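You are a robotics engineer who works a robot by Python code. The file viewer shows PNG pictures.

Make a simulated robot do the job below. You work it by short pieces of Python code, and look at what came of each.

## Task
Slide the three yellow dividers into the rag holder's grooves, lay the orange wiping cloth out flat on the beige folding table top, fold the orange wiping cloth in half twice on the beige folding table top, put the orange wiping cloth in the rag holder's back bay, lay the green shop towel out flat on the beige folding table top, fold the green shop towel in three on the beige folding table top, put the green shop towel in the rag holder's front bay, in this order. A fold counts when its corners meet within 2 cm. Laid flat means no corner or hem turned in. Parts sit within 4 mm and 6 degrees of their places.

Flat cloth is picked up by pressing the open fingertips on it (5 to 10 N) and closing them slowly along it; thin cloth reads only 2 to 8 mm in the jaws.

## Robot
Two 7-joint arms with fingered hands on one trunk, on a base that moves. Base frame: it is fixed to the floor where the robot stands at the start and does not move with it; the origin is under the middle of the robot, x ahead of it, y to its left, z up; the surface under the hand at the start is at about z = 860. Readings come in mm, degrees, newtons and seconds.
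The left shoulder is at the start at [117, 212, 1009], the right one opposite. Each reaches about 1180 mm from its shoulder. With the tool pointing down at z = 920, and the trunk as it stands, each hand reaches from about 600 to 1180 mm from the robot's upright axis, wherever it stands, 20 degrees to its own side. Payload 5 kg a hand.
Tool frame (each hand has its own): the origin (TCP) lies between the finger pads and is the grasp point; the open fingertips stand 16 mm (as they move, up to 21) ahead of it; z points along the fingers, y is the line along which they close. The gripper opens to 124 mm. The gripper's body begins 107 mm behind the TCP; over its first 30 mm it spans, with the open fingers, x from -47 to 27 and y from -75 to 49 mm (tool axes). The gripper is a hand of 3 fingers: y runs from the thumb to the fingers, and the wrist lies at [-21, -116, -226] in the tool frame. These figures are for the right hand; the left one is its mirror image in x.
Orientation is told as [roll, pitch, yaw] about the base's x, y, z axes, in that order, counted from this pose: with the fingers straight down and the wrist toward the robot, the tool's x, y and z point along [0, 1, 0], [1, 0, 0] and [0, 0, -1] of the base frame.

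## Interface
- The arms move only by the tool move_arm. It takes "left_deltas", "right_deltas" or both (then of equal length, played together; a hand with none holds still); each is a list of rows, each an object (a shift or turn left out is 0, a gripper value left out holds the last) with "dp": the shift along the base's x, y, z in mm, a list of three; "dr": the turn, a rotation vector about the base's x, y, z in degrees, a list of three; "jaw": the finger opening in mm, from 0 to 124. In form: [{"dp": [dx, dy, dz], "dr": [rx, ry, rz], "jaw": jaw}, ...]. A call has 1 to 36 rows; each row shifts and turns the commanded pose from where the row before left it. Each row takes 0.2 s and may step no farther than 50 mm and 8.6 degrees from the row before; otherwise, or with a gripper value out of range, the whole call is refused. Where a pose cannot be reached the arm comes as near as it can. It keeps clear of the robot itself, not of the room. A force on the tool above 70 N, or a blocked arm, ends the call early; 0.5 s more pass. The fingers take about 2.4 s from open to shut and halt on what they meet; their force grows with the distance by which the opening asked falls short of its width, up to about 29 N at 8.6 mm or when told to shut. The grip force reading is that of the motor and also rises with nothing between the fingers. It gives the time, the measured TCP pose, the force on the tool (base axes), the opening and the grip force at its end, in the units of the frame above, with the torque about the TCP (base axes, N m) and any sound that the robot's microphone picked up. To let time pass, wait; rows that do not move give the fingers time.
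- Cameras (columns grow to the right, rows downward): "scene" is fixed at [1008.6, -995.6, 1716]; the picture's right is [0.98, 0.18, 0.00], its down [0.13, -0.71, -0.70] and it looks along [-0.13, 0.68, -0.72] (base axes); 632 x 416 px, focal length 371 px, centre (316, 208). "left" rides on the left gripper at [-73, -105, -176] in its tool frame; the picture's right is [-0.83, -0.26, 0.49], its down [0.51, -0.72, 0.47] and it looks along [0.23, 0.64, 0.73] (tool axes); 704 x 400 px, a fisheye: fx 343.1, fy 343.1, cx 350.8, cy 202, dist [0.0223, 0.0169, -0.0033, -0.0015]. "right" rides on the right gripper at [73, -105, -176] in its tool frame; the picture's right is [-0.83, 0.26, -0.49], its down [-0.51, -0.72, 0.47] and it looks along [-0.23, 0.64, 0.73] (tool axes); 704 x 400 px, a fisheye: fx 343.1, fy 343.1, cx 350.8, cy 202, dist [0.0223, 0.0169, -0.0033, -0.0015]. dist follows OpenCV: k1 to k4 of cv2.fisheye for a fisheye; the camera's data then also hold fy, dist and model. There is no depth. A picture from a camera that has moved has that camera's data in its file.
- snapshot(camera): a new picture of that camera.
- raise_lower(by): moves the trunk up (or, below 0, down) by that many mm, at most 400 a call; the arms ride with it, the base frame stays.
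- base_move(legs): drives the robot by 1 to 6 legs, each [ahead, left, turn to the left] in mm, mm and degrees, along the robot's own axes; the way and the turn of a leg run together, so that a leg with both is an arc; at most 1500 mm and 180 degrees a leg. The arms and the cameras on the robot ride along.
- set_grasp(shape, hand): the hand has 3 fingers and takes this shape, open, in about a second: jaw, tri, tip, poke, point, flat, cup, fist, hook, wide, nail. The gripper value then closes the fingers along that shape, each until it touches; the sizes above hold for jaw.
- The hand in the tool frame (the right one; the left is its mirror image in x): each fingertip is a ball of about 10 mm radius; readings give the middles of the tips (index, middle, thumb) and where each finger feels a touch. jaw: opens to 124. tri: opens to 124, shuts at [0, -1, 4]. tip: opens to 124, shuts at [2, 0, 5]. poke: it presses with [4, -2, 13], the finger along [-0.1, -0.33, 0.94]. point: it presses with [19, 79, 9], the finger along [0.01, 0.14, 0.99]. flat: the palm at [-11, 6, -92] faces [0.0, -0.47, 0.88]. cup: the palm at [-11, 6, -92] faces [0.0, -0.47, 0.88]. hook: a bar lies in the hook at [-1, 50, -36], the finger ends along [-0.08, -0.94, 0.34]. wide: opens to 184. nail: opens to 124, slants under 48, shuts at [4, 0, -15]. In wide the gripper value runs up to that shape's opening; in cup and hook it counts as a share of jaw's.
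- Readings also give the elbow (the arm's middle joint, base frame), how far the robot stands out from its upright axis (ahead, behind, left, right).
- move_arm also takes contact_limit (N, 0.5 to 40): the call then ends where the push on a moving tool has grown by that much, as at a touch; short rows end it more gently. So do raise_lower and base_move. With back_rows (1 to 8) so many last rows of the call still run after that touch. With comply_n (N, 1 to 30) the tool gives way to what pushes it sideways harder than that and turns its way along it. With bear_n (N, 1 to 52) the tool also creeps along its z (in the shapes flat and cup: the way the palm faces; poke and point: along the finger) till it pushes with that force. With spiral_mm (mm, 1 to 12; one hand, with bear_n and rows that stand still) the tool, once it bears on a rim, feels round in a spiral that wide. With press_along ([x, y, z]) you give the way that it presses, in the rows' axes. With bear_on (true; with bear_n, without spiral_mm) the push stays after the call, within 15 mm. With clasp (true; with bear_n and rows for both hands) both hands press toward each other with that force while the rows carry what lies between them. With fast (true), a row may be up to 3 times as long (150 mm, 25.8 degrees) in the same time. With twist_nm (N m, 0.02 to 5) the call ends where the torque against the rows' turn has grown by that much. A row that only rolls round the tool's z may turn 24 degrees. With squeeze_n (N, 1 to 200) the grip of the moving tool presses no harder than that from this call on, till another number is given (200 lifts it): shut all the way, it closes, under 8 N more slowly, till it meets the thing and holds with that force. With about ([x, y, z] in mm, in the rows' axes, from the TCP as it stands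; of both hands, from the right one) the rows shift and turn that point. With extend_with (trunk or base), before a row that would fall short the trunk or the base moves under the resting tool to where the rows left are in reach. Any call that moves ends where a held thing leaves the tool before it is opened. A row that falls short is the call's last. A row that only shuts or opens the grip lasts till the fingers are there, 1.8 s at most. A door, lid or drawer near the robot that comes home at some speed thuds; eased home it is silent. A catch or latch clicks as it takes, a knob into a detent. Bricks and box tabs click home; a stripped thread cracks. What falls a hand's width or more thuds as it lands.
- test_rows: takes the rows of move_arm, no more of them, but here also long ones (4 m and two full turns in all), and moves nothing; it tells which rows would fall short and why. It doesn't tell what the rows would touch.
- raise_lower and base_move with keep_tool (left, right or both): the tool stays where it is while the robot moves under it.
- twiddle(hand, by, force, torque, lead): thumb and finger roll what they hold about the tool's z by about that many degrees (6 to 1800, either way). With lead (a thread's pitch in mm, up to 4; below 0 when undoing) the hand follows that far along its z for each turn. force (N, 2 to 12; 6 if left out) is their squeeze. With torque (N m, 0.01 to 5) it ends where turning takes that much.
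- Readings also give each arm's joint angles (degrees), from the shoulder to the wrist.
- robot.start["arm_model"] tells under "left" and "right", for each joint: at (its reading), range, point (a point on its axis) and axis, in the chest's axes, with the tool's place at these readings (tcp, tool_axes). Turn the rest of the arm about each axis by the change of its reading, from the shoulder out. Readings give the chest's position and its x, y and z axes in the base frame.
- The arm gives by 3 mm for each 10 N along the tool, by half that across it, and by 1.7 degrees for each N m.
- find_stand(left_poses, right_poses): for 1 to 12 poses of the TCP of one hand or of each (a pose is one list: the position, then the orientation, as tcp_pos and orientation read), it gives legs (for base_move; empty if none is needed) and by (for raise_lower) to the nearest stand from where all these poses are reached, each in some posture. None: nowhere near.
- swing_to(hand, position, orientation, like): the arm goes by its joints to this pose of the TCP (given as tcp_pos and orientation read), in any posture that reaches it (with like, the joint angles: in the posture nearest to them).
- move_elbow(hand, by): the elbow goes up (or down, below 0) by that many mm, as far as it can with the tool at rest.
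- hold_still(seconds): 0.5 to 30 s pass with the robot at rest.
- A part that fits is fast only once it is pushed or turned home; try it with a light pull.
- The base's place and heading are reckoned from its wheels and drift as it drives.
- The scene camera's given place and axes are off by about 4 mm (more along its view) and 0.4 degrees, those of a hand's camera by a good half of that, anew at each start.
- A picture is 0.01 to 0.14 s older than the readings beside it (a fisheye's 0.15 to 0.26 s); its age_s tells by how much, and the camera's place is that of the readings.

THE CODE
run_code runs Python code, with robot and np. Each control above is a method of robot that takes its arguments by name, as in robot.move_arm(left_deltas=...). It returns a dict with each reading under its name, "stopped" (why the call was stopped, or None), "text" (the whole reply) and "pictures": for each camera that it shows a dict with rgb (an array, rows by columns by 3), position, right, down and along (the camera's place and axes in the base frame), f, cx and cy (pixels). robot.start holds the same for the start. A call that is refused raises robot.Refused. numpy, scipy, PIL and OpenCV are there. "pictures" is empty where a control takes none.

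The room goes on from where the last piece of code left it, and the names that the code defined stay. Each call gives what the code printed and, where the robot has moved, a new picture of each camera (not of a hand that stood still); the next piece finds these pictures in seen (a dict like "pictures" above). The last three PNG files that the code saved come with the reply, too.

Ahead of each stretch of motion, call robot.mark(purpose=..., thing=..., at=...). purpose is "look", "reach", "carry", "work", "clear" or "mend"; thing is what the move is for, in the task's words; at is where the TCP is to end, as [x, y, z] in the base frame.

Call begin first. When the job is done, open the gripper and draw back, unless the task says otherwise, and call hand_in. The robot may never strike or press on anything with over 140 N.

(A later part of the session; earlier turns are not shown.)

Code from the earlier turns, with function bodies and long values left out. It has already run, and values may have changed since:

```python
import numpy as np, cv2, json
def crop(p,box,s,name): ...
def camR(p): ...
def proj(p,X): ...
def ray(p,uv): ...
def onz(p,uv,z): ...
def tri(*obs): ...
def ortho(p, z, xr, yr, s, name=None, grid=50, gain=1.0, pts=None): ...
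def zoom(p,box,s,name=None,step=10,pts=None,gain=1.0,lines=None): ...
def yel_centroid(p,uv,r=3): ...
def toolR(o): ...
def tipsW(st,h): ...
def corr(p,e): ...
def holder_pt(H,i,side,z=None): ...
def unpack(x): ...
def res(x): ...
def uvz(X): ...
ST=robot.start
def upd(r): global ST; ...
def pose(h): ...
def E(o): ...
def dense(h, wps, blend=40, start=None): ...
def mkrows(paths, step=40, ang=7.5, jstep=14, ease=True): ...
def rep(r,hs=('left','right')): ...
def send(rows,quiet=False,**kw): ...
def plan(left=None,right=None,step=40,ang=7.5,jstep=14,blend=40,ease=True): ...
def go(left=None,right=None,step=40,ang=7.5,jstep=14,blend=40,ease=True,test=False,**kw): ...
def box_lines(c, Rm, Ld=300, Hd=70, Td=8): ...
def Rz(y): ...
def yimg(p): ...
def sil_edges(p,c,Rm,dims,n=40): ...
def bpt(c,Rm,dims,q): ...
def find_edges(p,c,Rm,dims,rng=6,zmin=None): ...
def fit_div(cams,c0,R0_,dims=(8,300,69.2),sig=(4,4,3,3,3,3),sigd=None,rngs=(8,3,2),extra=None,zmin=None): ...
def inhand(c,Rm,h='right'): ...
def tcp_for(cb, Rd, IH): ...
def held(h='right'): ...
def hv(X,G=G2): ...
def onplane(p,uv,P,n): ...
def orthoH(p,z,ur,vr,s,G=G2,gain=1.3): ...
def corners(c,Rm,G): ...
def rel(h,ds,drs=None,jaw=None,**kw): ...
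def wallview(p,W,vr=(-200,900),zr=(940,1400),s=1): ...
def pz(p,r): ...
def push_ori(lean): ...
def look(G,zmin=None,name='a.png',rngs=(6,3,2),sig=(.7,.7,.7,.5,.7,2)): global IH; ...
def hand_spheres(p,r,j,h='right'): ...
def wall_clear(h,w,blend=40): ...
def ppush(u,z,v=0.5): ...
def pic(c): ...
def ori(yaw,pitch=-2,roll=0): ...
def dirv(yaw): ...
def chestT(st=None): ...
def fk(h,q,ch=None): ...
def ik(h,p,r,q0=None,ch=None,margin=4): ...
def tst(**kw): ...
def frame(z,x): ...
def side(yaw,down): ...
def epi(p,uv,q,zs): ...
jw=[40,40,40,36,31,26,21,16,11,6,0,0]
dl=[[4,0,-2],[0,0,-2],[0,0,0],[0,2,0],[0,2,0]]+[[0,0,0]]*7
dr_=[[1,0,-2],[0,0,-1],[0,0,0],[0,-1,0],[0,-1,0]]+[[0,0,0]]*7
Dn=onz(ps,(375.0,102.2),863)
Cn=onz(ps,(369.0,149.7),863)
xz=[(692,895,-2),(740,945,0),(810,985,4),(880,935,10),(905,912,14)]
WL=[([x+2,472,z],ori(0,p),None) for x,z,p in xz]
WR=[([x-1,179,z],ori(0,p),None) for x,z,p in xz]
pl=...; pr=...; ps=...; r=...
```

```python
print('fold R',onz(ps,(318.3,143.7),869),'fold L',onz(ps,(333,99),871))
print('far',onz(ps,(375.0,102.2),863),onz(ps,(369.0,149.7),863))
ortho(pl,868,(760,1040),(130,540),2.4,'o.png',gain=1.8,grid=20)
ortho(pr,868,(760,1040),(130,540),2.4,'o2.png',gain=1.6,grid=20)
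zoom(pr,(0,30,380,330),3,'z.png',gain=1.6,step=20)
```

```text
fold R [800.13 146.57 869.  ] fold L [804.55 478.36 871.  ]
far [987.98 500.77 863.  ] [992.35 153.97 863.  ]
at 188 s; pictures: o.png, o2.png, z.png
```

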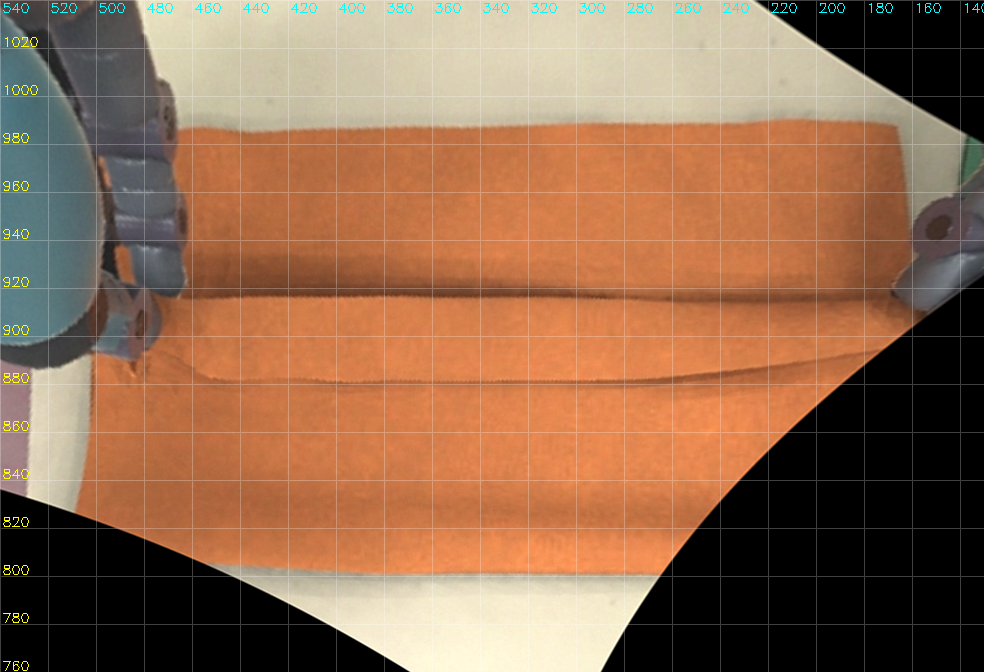

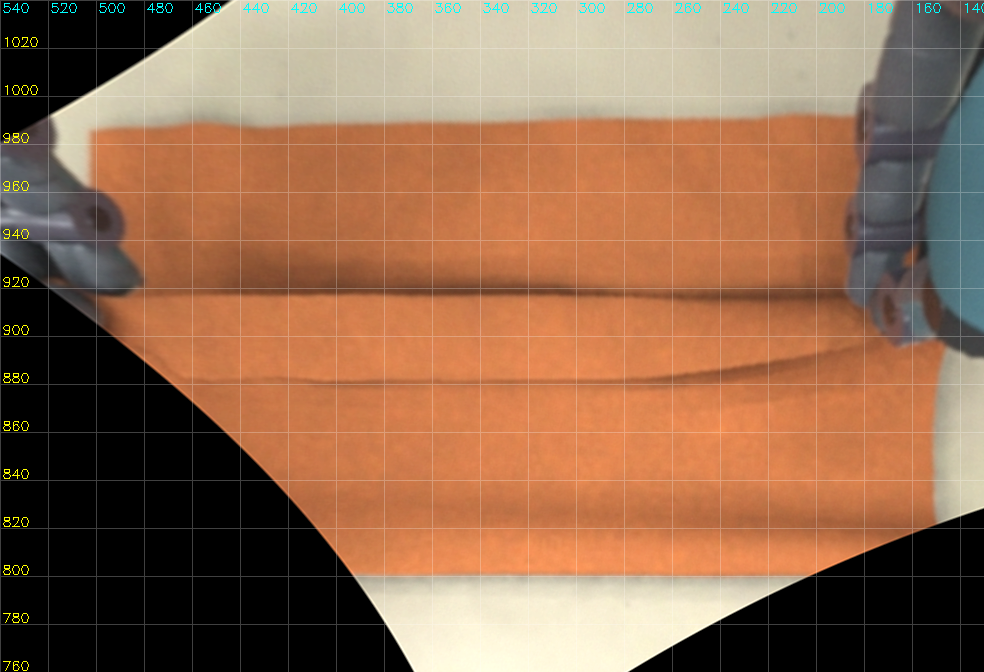

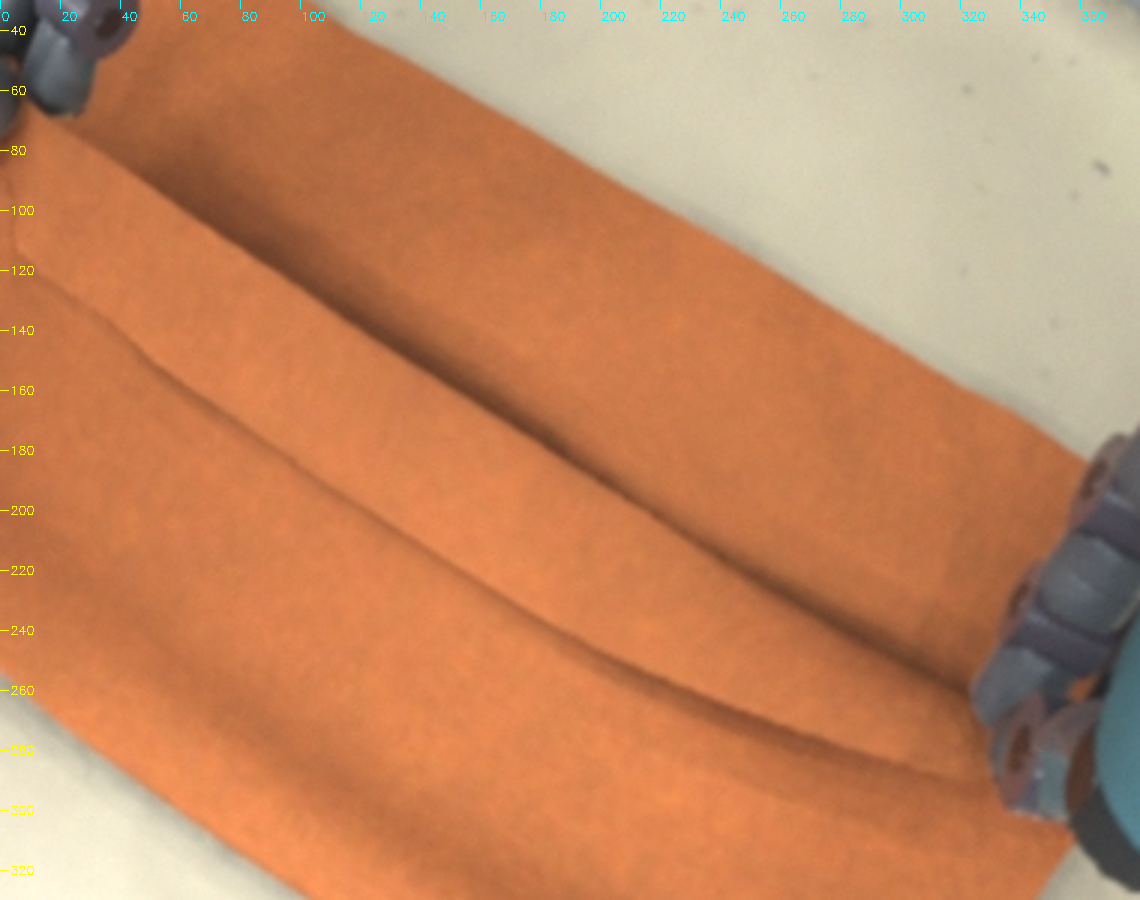

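```python
WL=[([943,472,892],ori(0,14),None)]
WR=[([951,180,892],ori(0,14),None)]
r=tst(left=WL,right=WR,step=12,blend=10)
if 'every row' in r['text']:
    robot.mark(purpose='work',thing='orange wiping cloth',at=[943,472,890])
    r=go(left=WL,right=WR,step=12,blend=10)
    ps=pic('scene'); pl=pic('left'); pr=pic('right')
    zoom(ps,(300,80,400,160),10,'z.png',gain=1.5)
    ortho(pl,868,(760,1040),(130,540),2.4,'o.png',gain=1.8,grid=20)
    ortho(pr,868,(760,1040),(130,540),2.4,'o2.png',gain=1.6,grid=20)
```

```text
6 rows: every row is in reach
left [944.4, 473.8, 893.2] [0.4, 13.8, -0.1] F [-0.8, 0.5, -0.4] T [0.04, -0.01, -0.02] w 5.5 g 15.8
right [951.3, 180.8, 891.8] [0.1, 14.3, 0.2] F [0.3, 0.0, 0.0] T [0.0, -0.01, 0.02] w 2.9 g 16.7
  | left joints allow a turn about the tool's z of: [40.0, -70.0] / right joints allow a turn about the tool's z of: [40.0, -20.0]
at 192 s; pictures: scene, right, left, z.png, o.png, o2.png
```

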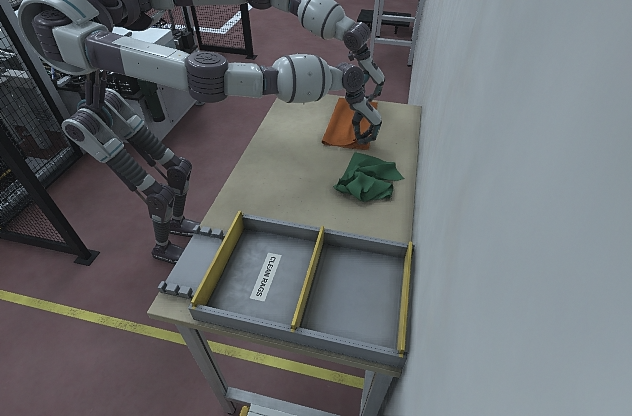

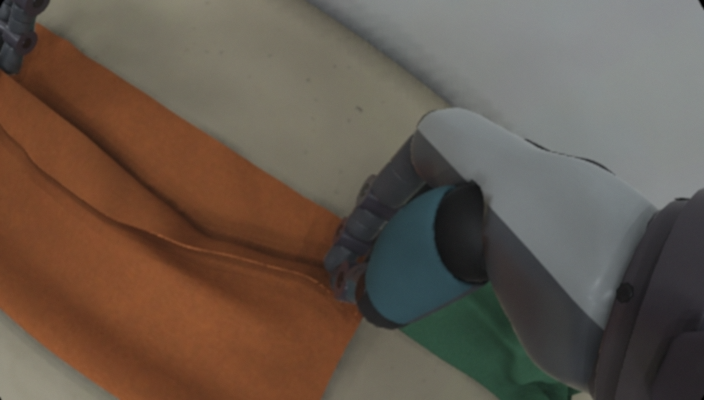

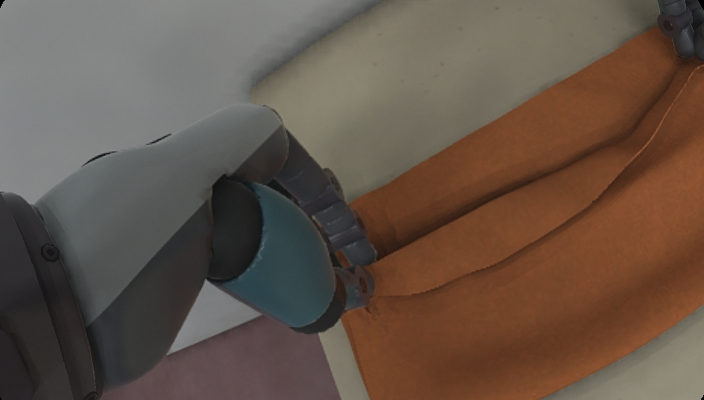

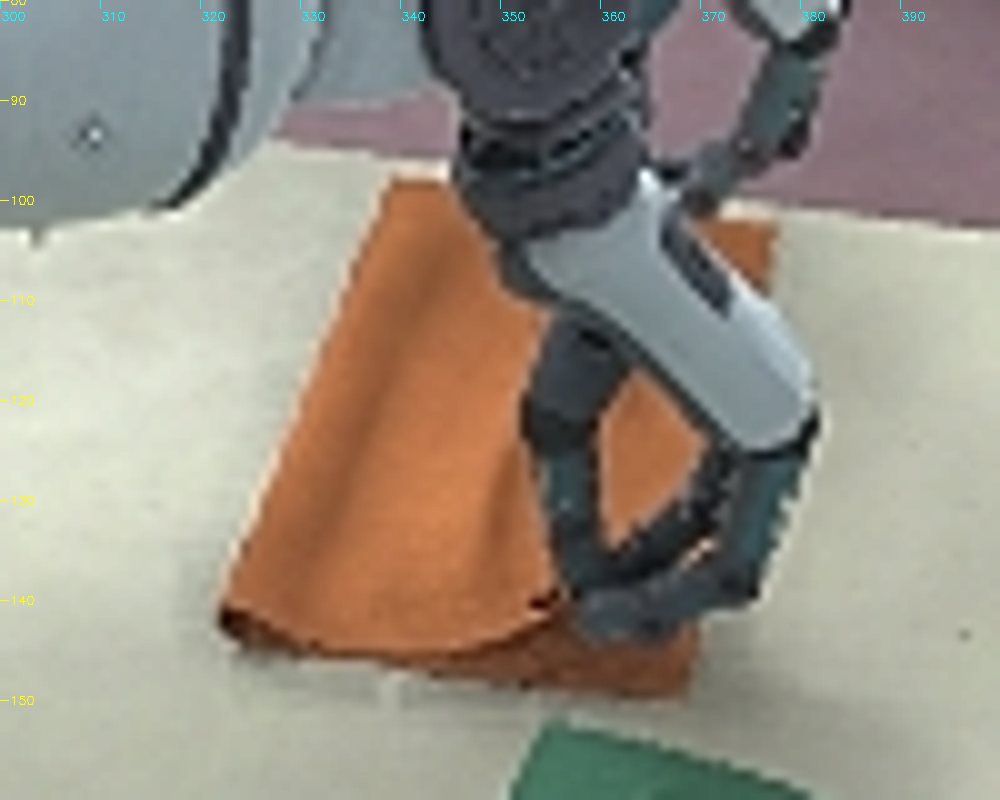

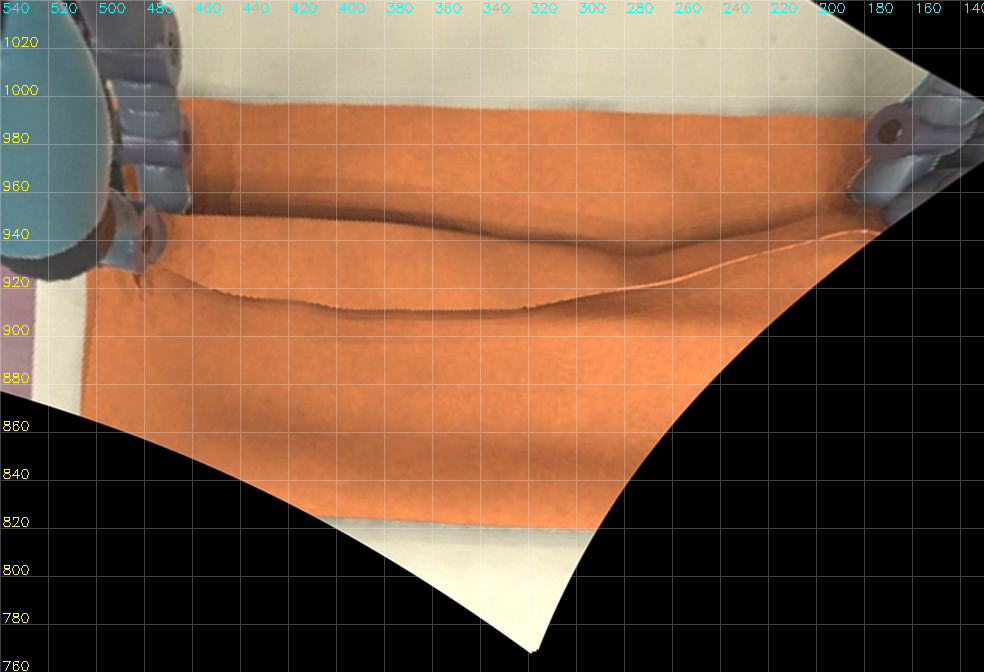

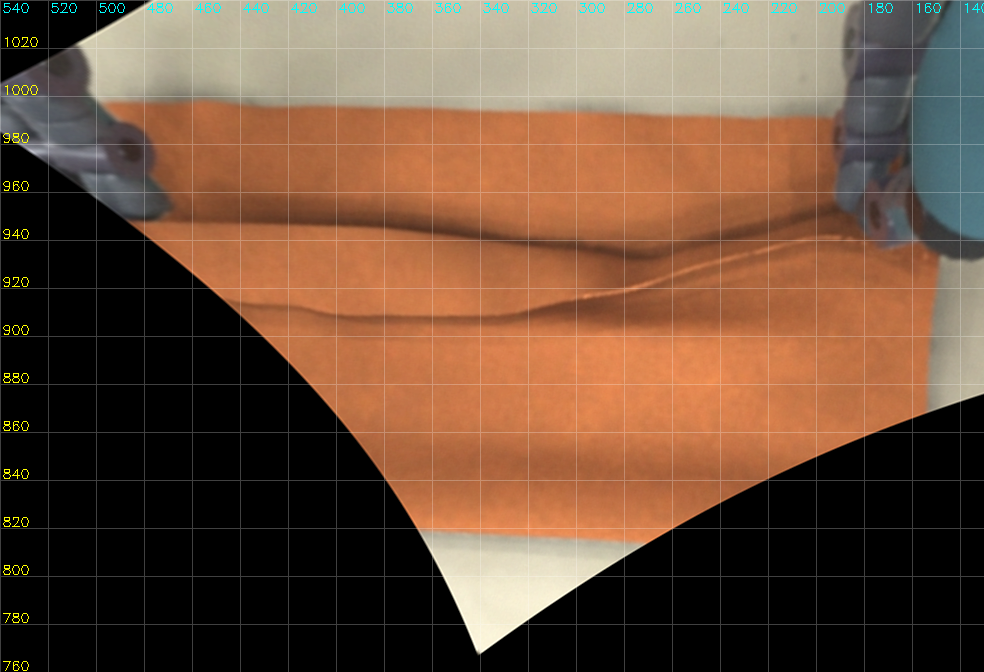

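```python
robot.mark(purpose='work',thing='orange wiping cloth',at=[965,472,888])
L=[{'dp':[1,0,-2],'dr':[0,-3,0]},{'dp':[1,0,-2],'dr':[0,-3,0]},{'dp':[0,0,-1],'dr':[0,-3,0]},{'dp':[3,0,0],'jaw':12,'dr':[0,-3,0]},{'dp':[5,0,0],'jaw':22},{'dp':[5,0,0],'jaw':32},{'dp':[5,0,0],'jaw':42},{'dp':[3,0,0]}]
R=[{'dp':[4,0,-2],'dr':[0,-3,0]},{'dp':[5,0,-1],'dr':[0,-3,0]},{'dp':[3,0,-1],'dr':[0,-3,0]},{'dp':[3,0,0],'jaw':12,'dr':[0,-3,0]},{'dp':[5,0,0],'jaw':22},{'dp':[5,0,0],'jaw':32},{'dp':[5,0,0],'jaw':42},{'dp':[3,0,0]}]
r=send({'left_deltas':L,'right_deltas':R})
ps=pic('scene'); pl=pic('left'); pr=pic('right')
zoom(ps,(300,80,400,160),10,'z.png',gain=1.5)
ortho(pl,868,(780,1060),(130,540),2.4,'o.png',gain=1.8,grid=20)
ortho(pr,868,(780,1060),(130,540),2.4,'o2.png',gain=1.6,grid=20)
```

```text
STOPPED: stopped in row 3 (right hand): the held thing left the tool; the commanded pose is now the measured one
left [948.0, 474.8, 889.0] [0.6, 10.3, 0.0] F [0.6, -0.6, 0.2] T [-0.02, 0.01, -0.02] w 5.5 g 16.1
right [956.7, 180.0, 887.8] [-0.5, 10.6, 0.0] F [-0.6, 0.1, -1.4] T [0.0, 0.01, -0.01] w 0.0 g 5.0
  | left joints allow a turn about the tool's z of: [50.0, -80.0] / right joints allow a turn about the tool's z of: [50.0, -20.0] / stopped in row 3 (right hand): the held thing left the tool; the commanded pose is now the measured one
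at 193 s; pictures: scene, right, left, z.png, o.png, o2.png
```

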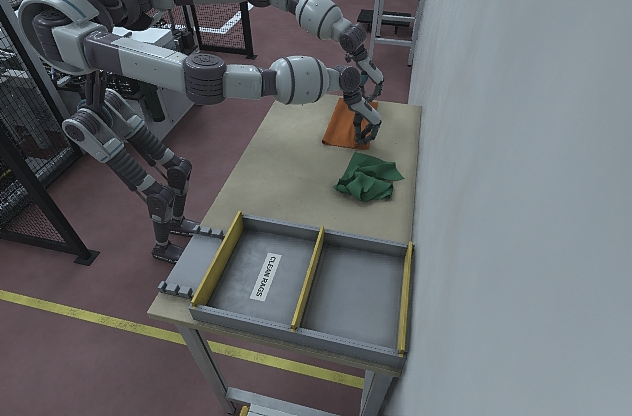

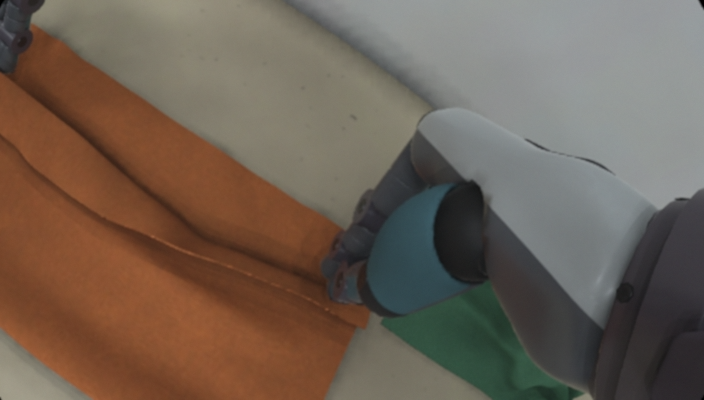

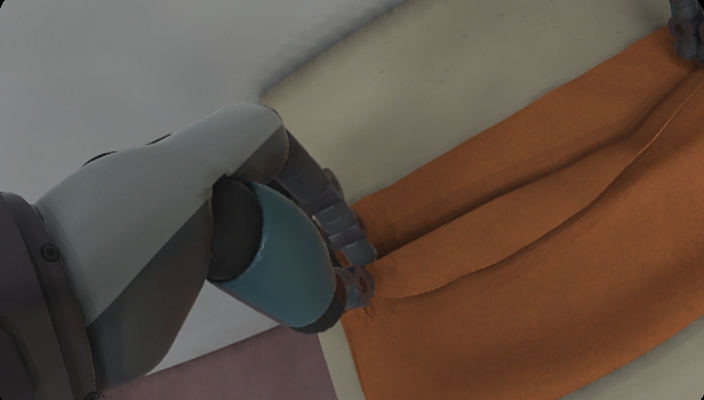

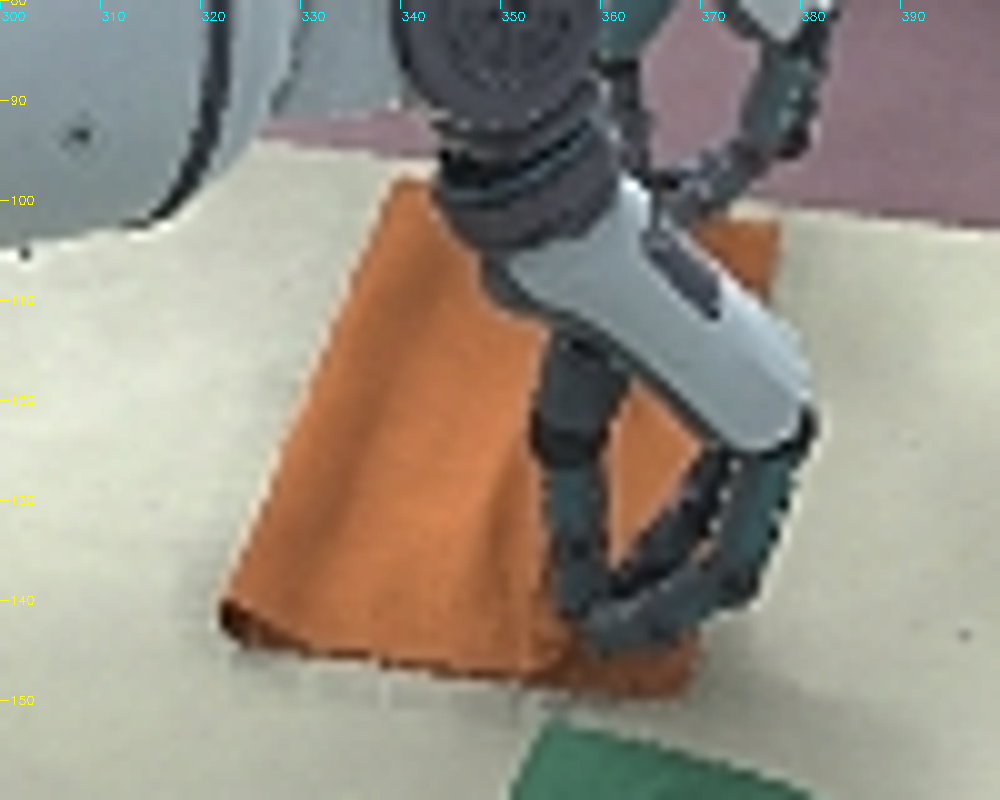

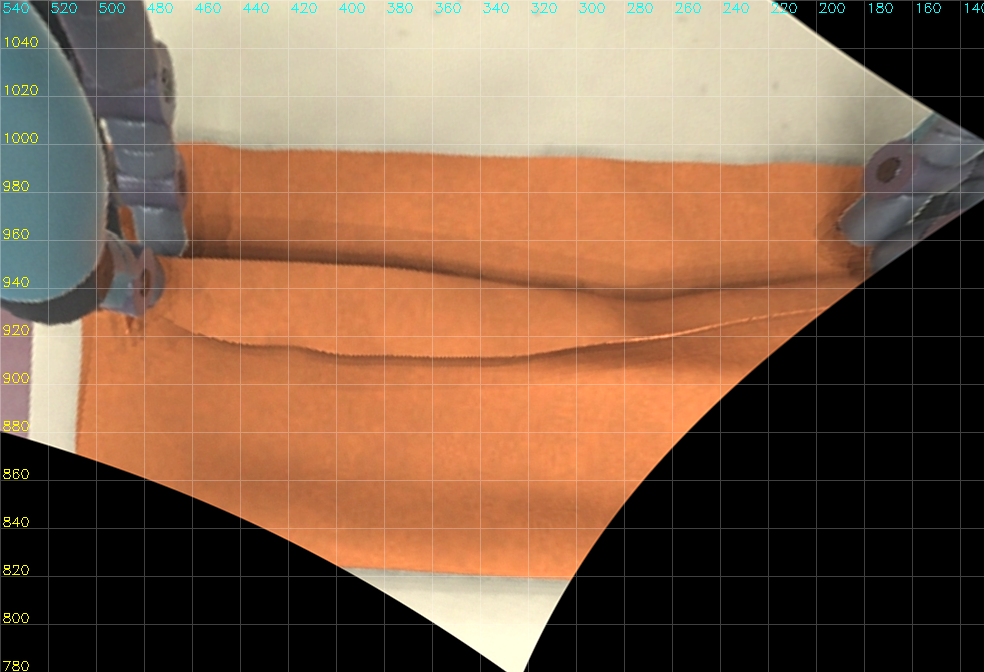

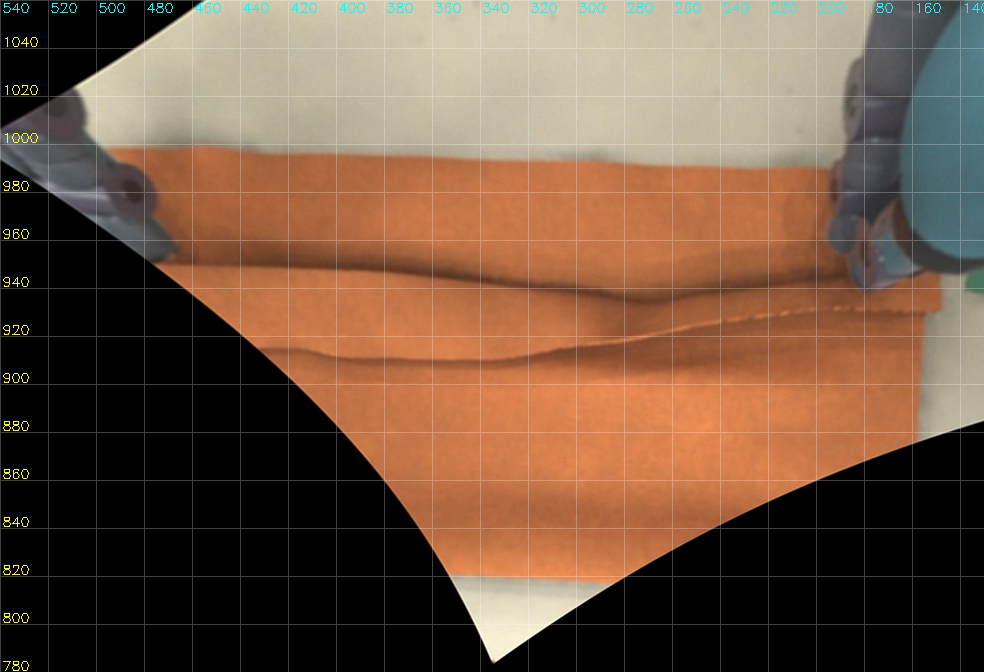

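```python
robot.mark(purpose='clear',thing='orange wiping cloth',at=[990,474,960])
L=[{'dp':[3,0,0],'jaw':14,'dr':[0,-4,0]},{'dp':[5,0,0],'jaw':24,'dr':[0,-4,0]},{'dp':[6,0,0],'jaw':34,'dr':[0,-4,0]},{'dp':[10,0,0],'jaw':40},{'dp':[14,0,0]},{'dp':[14,0,2]},{'dp':[10,0,8]},{'dp':[4,0,18]},{'dp':[-2,0,24]},{'dp':[-4,0,14]}]
R=[{'dp':[4,0,0],'jaw':8,'dr':[0,-4,0]},{'dp':[6,0,0],'jaw':16,'dr':[0,-4,0]},{'dp':[8,0,0],'jaw':24,'dr':[0,-4,0]},{'dp':[8,0,0],'jaw':32},{'dp':[8,0,1],'jaw':40},{'dp':[8,0,3]},{'dp':[6,0,8]},{'dp':[3,0,18]},{'dp':[-2,0,24]},{'dp':[-4,0,14]}]
t=robot.test_rows(left_deltas=L,right_deltas=R); print(t['text'])
if 'every row' in t['text']:
    r=send({'left_deltas':L,'right_deltas':R})
    ps=pic('scene'); pl=pic('left'); pr=pic('right')
    zoom(ps,(300,80,400,160),10,'z.png',gain=1.5)
    ortho(pl,868,(780,1060),(130,540),2.4,'o.png',gain=1.8,grid=20)
    ortho(pr,868,(780,1060),(130,540),2.4,'o2.png',gain=1.6,grid=20)
```

```text
every row is in reach
left fingertips at the last pose, as now bent (base frame): [[1017.0, 467.0, 952.0], [1014.0, 490.0, 953.0], [998.0, 475.0, 954.0]]
right fingertips at the last pose, as now bent (base frame): [[1003.0, 190.0, 953.0], [1002.0, 165.0, 953.0], [994.0, 180.0, 953.0]]
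left [1005.5, 474.3, 954.2] [0.8, -1.8, 0.1] F [-0.4, 0.3, -0.3] T [-0.03, 0.0, 0.02] w 39.8 g 0.1
right [1000.6, 179.9, 955.5] [-0.5, -1.4, -0.1] F [-0.6, 0.5, -0.5] T [-0.01, 0.04, 0.01] w 38.0 g 0.1
  | left joints allow a turn about the tool's z of: [50.0, -70.0] / right joints allow a turn about the tool's z of: [50.0, -20.0]
at 196 s; pictures: scene, right, left, z.png, o.png, o2.png
```

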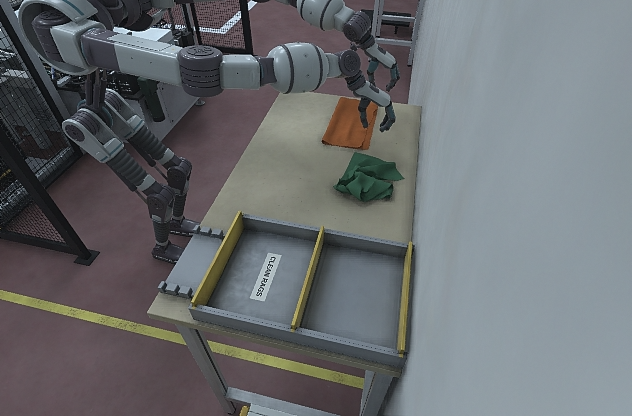

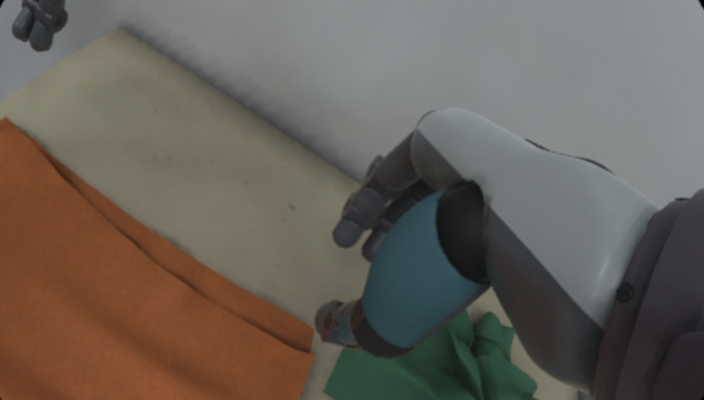

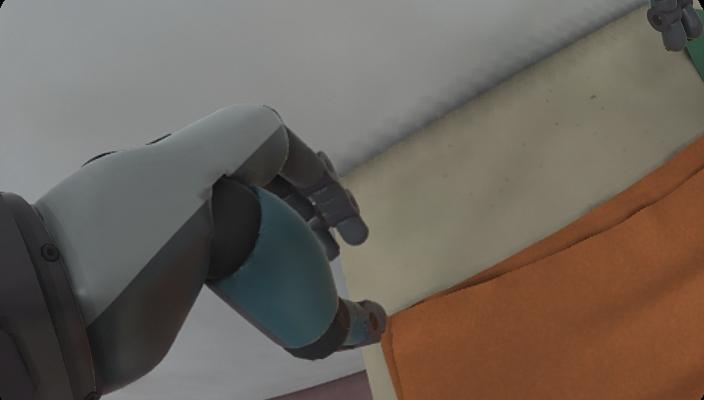

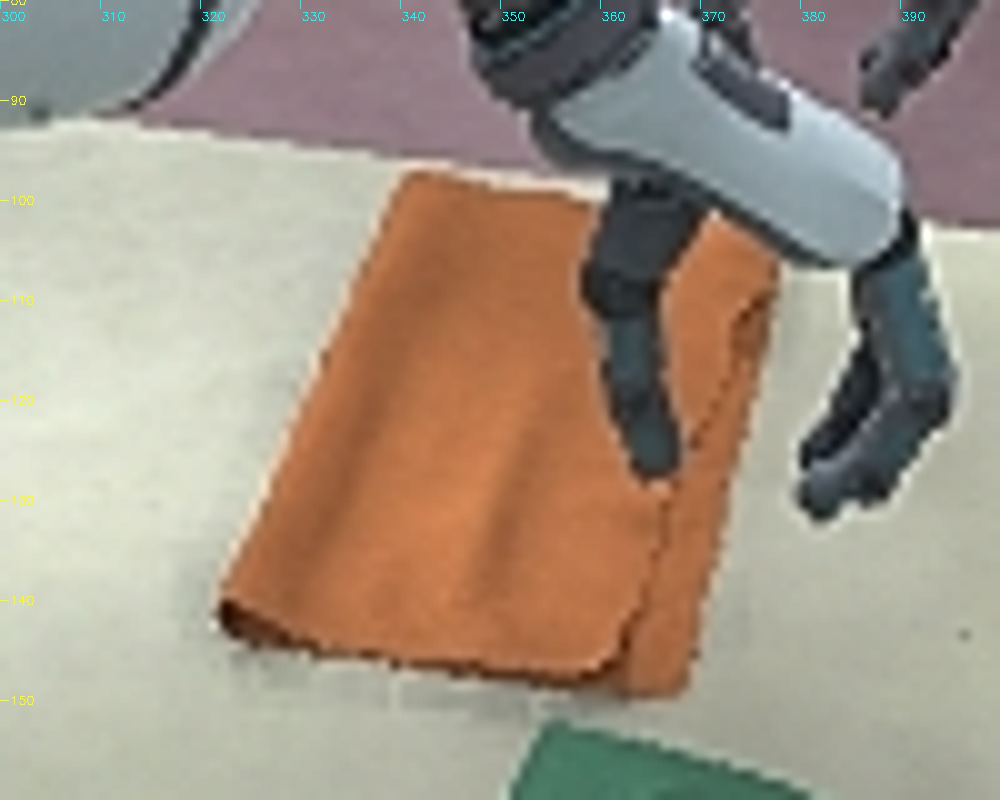

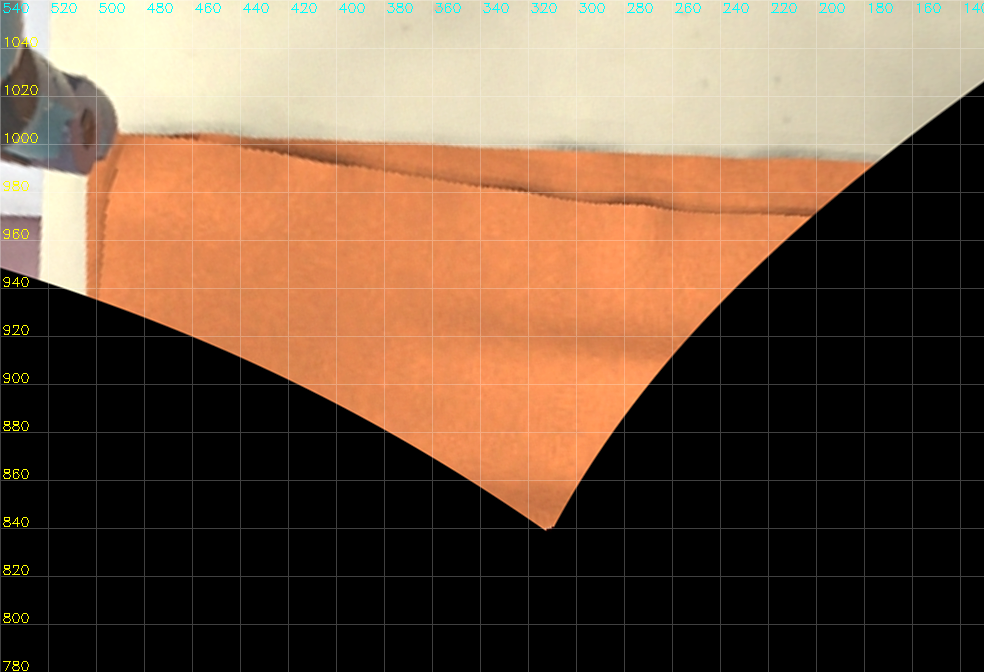

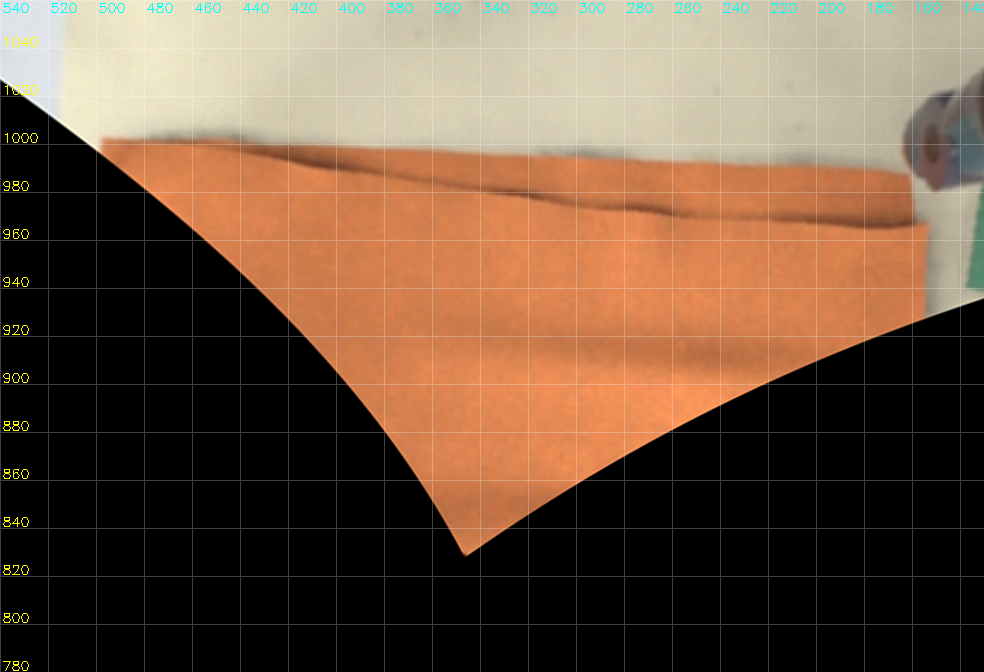

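```python
zoom(pr,(240,290,360,400),9,'z.png',gain=1.7)
zoom(ps,(340,125,385,160),22,'z2.png',gain=1.5,step=5)
zoom(pl,(600,120,704,230),9,'z3.png',gain=1.9)
```

```text
at 196 s; pictures: z.png, z2.png, z3.png
```

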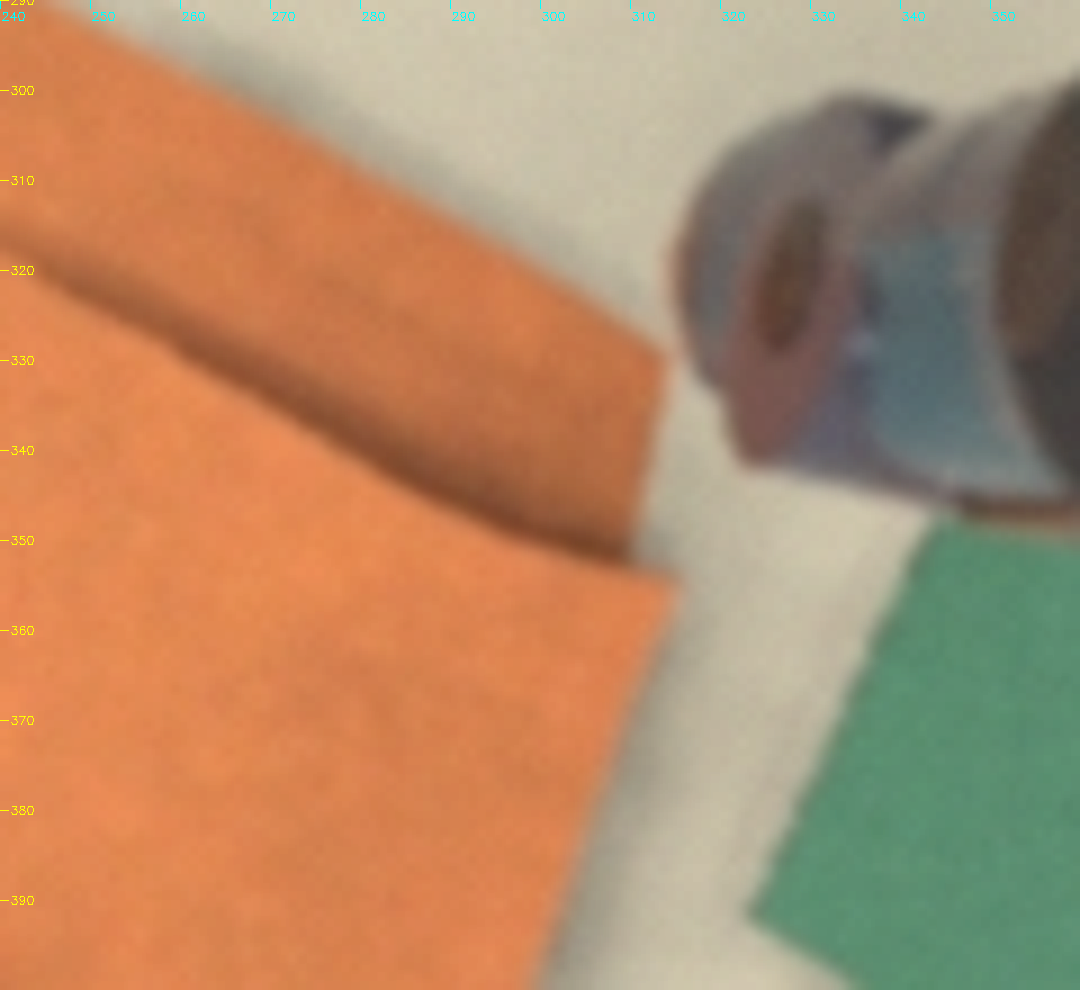

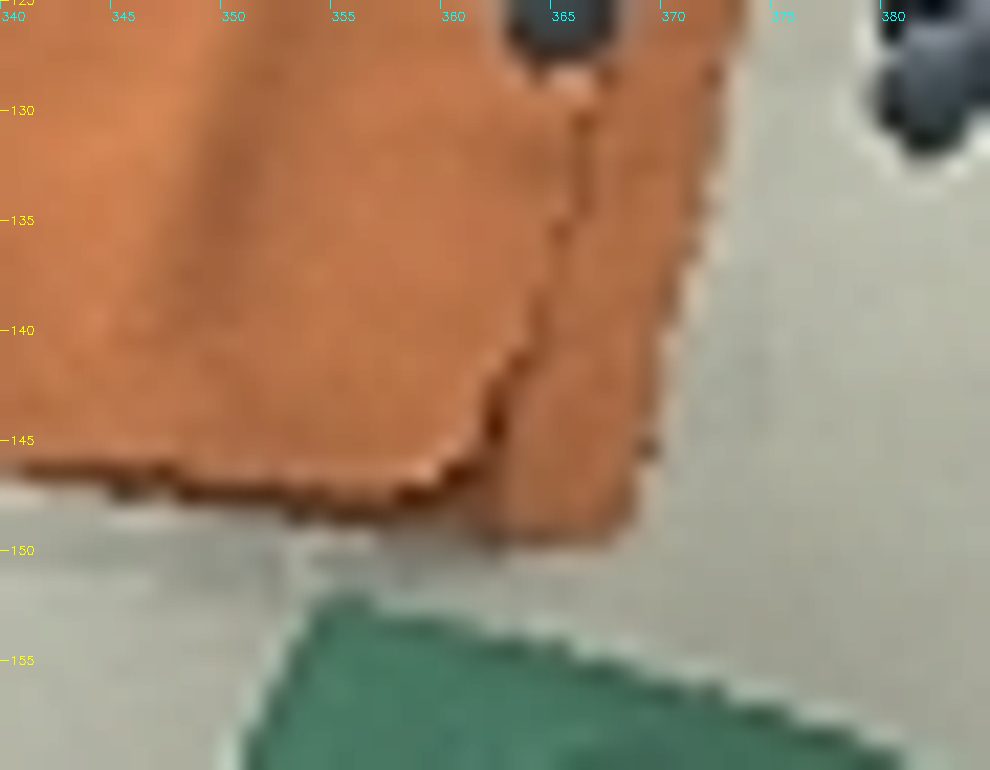

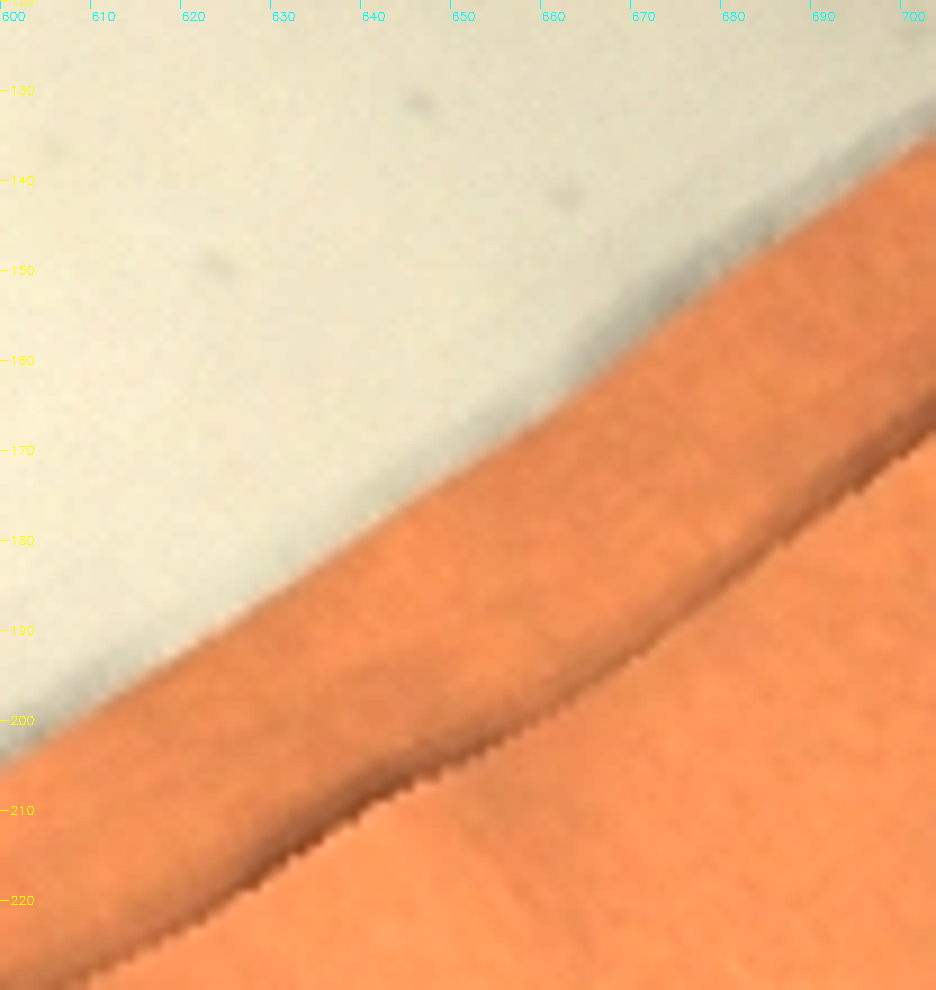

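```python
print('top corner',tri((pr,(315.7,354.3)),(ps,(361.8,145.0))))
print('low corner',tri((pr,(314.2,329.6)),(ps,(368.6,149.7))))
print('green corner',tri((pr,(322.8,391.6)),(ps,(354.4,152.0))))
for z in (862,866,870,874):
    print(z,'hem R', [np.round(onz(pr,uv,z)[:2],1) for uv in ((315.7,354.3),(297,349.5),(270,335),(245,321))], 'L',[np.round(onz(pl,uv,z)[:2],1) for uv in ((703,167),(680,185),(645,206))],'S',[np.round(onz(ps,uv,z)[:2],1) for uv in ((361.8,145),(363.7,140),(365.5,135))])
for z in (862,):
    print(z,'low hem R', [np.round(onz(pr,uv,z)[:2],1) for uv in ((314.2,329.6),(290,316),(250,293.5))], 'L',[np.round(onz(pl,uv,z)[:2],1) for uv in ((703,135),(660,165),(600,205))],'S',[np.round(onz(ps,uv,z)[:2],1) for uv in ((368.6,149.7),(370.3,140),(372.8,130))])
print(pr['position'],pl['position'])
```

```text
top corner (array([964.01, 157.14, 878.44]), [0.6, 0.1])
low corner (array([990.45, 158.07, 859.56]), [0.5, 0.1])
green corner (array([940.89, 133.82, 859.99]), [1.2, 0.3])
862 hem R [array([969.3, 150.7]), array([966.6, 167.6]), array([968.2, 193. ]), array([969.6, 216. ])] L [array([972.7, 196.9]), array([973.2, 226.9]), array([977. , 264.7])] S [array([962.8, 179.4]), array([966.7, 212.9]), array([970.4, 247.4])]
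866 hem R [array([968.2, 152.3]), array([965.5, 168.9]), array([967.1, 194. ]), array([968.4, 216.6])] L [array([971.5, 200. ]), array([972.1, 229.5]), array([975.8, 266.8])] S [array([963., 174.]), array([966.9, 207.3]), array([970.6, 241.6])]
870 hem R [array([967. , 153.9]), array([964.4, 170.2]), array([965.9, 194.9]), array([967.2, 217.2])] L [array([970.4, 203.1]), array([970.9, 232.2]), array([974.6, 268.9])] S [array([963.1, 168.5]), array([967.1, 201.7]), array([970.7, 235.8])]
874 hem R [array([965.8, 155.4]), array([963.2, 171.5]), array([964.8, 195.8]), array([966.1, 217.8])] L [array([969.3, 206.2]), array([969.8, 234.8]), array([973.4, 270.9])] S [array([963.3, 163. ]), array([967.2, 196. ]), array([970.9, 230. ])]
862 low hem R [array([989.1, 158.9]), array([990.8, 183.1]), array([992.6, 221.4])] L [array([994.6, 170.6]), array([997.4, 227.6]), array([999.5, 294.8])] S [array([990.9, 155. ]), array([991.8, 217.8]), array([995.8, 287.3])]
[ 891.03  255.36 1128.96] [ 898.79  400.11 1123.62]
at 196 s; pictures: none, as the robot has not moved
```

```python
WR=[([962,168,915],ori(-15,-1),28),([960,168,888],ori(-15,-1),28)]
r=tst(right=WR,step=25,blend=15); print(r['text'])
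robot.mark(purpose='mend',thing='orange wiping cloth',at=[960,168,882])
r=go(right=WR,step=25,blend=15)
print(tipsW(ST,'right'))
ps=pic('scene'); pl=pic('left'); pr=pic('right')
zoom(pr,(260,180,420,360),6,'z.png',gain=1.7,step=20)
zoom(ps,(340,120,385,160),22,'z2.png',gain=1.5,step=5)
```

```text
5 rows: every row is in reach
every row is in reach
right fingertips at the last pose, as now bent (base frame): [[991.0, 170.0, 885.0], [985.0, 146.0, 885.0], [930.0, 177.0, 885.0]]
right [959.4, 169.1, 889.7] [0.1, -1.0, -15.0] F [-0.1, -0.6, -0.2] T [-0.01, -0.03, -0.03] w 27.3 g 0.0
  | right joints allow a turn about the tool's z of: [50.0, -40.0]
[[980.86 171.64 885.86]
 [977.66 148.07 885.47]
 [941.7  174.78 887.88]]
at 198 s; pictures: scene, right, z.png, z2.png
```

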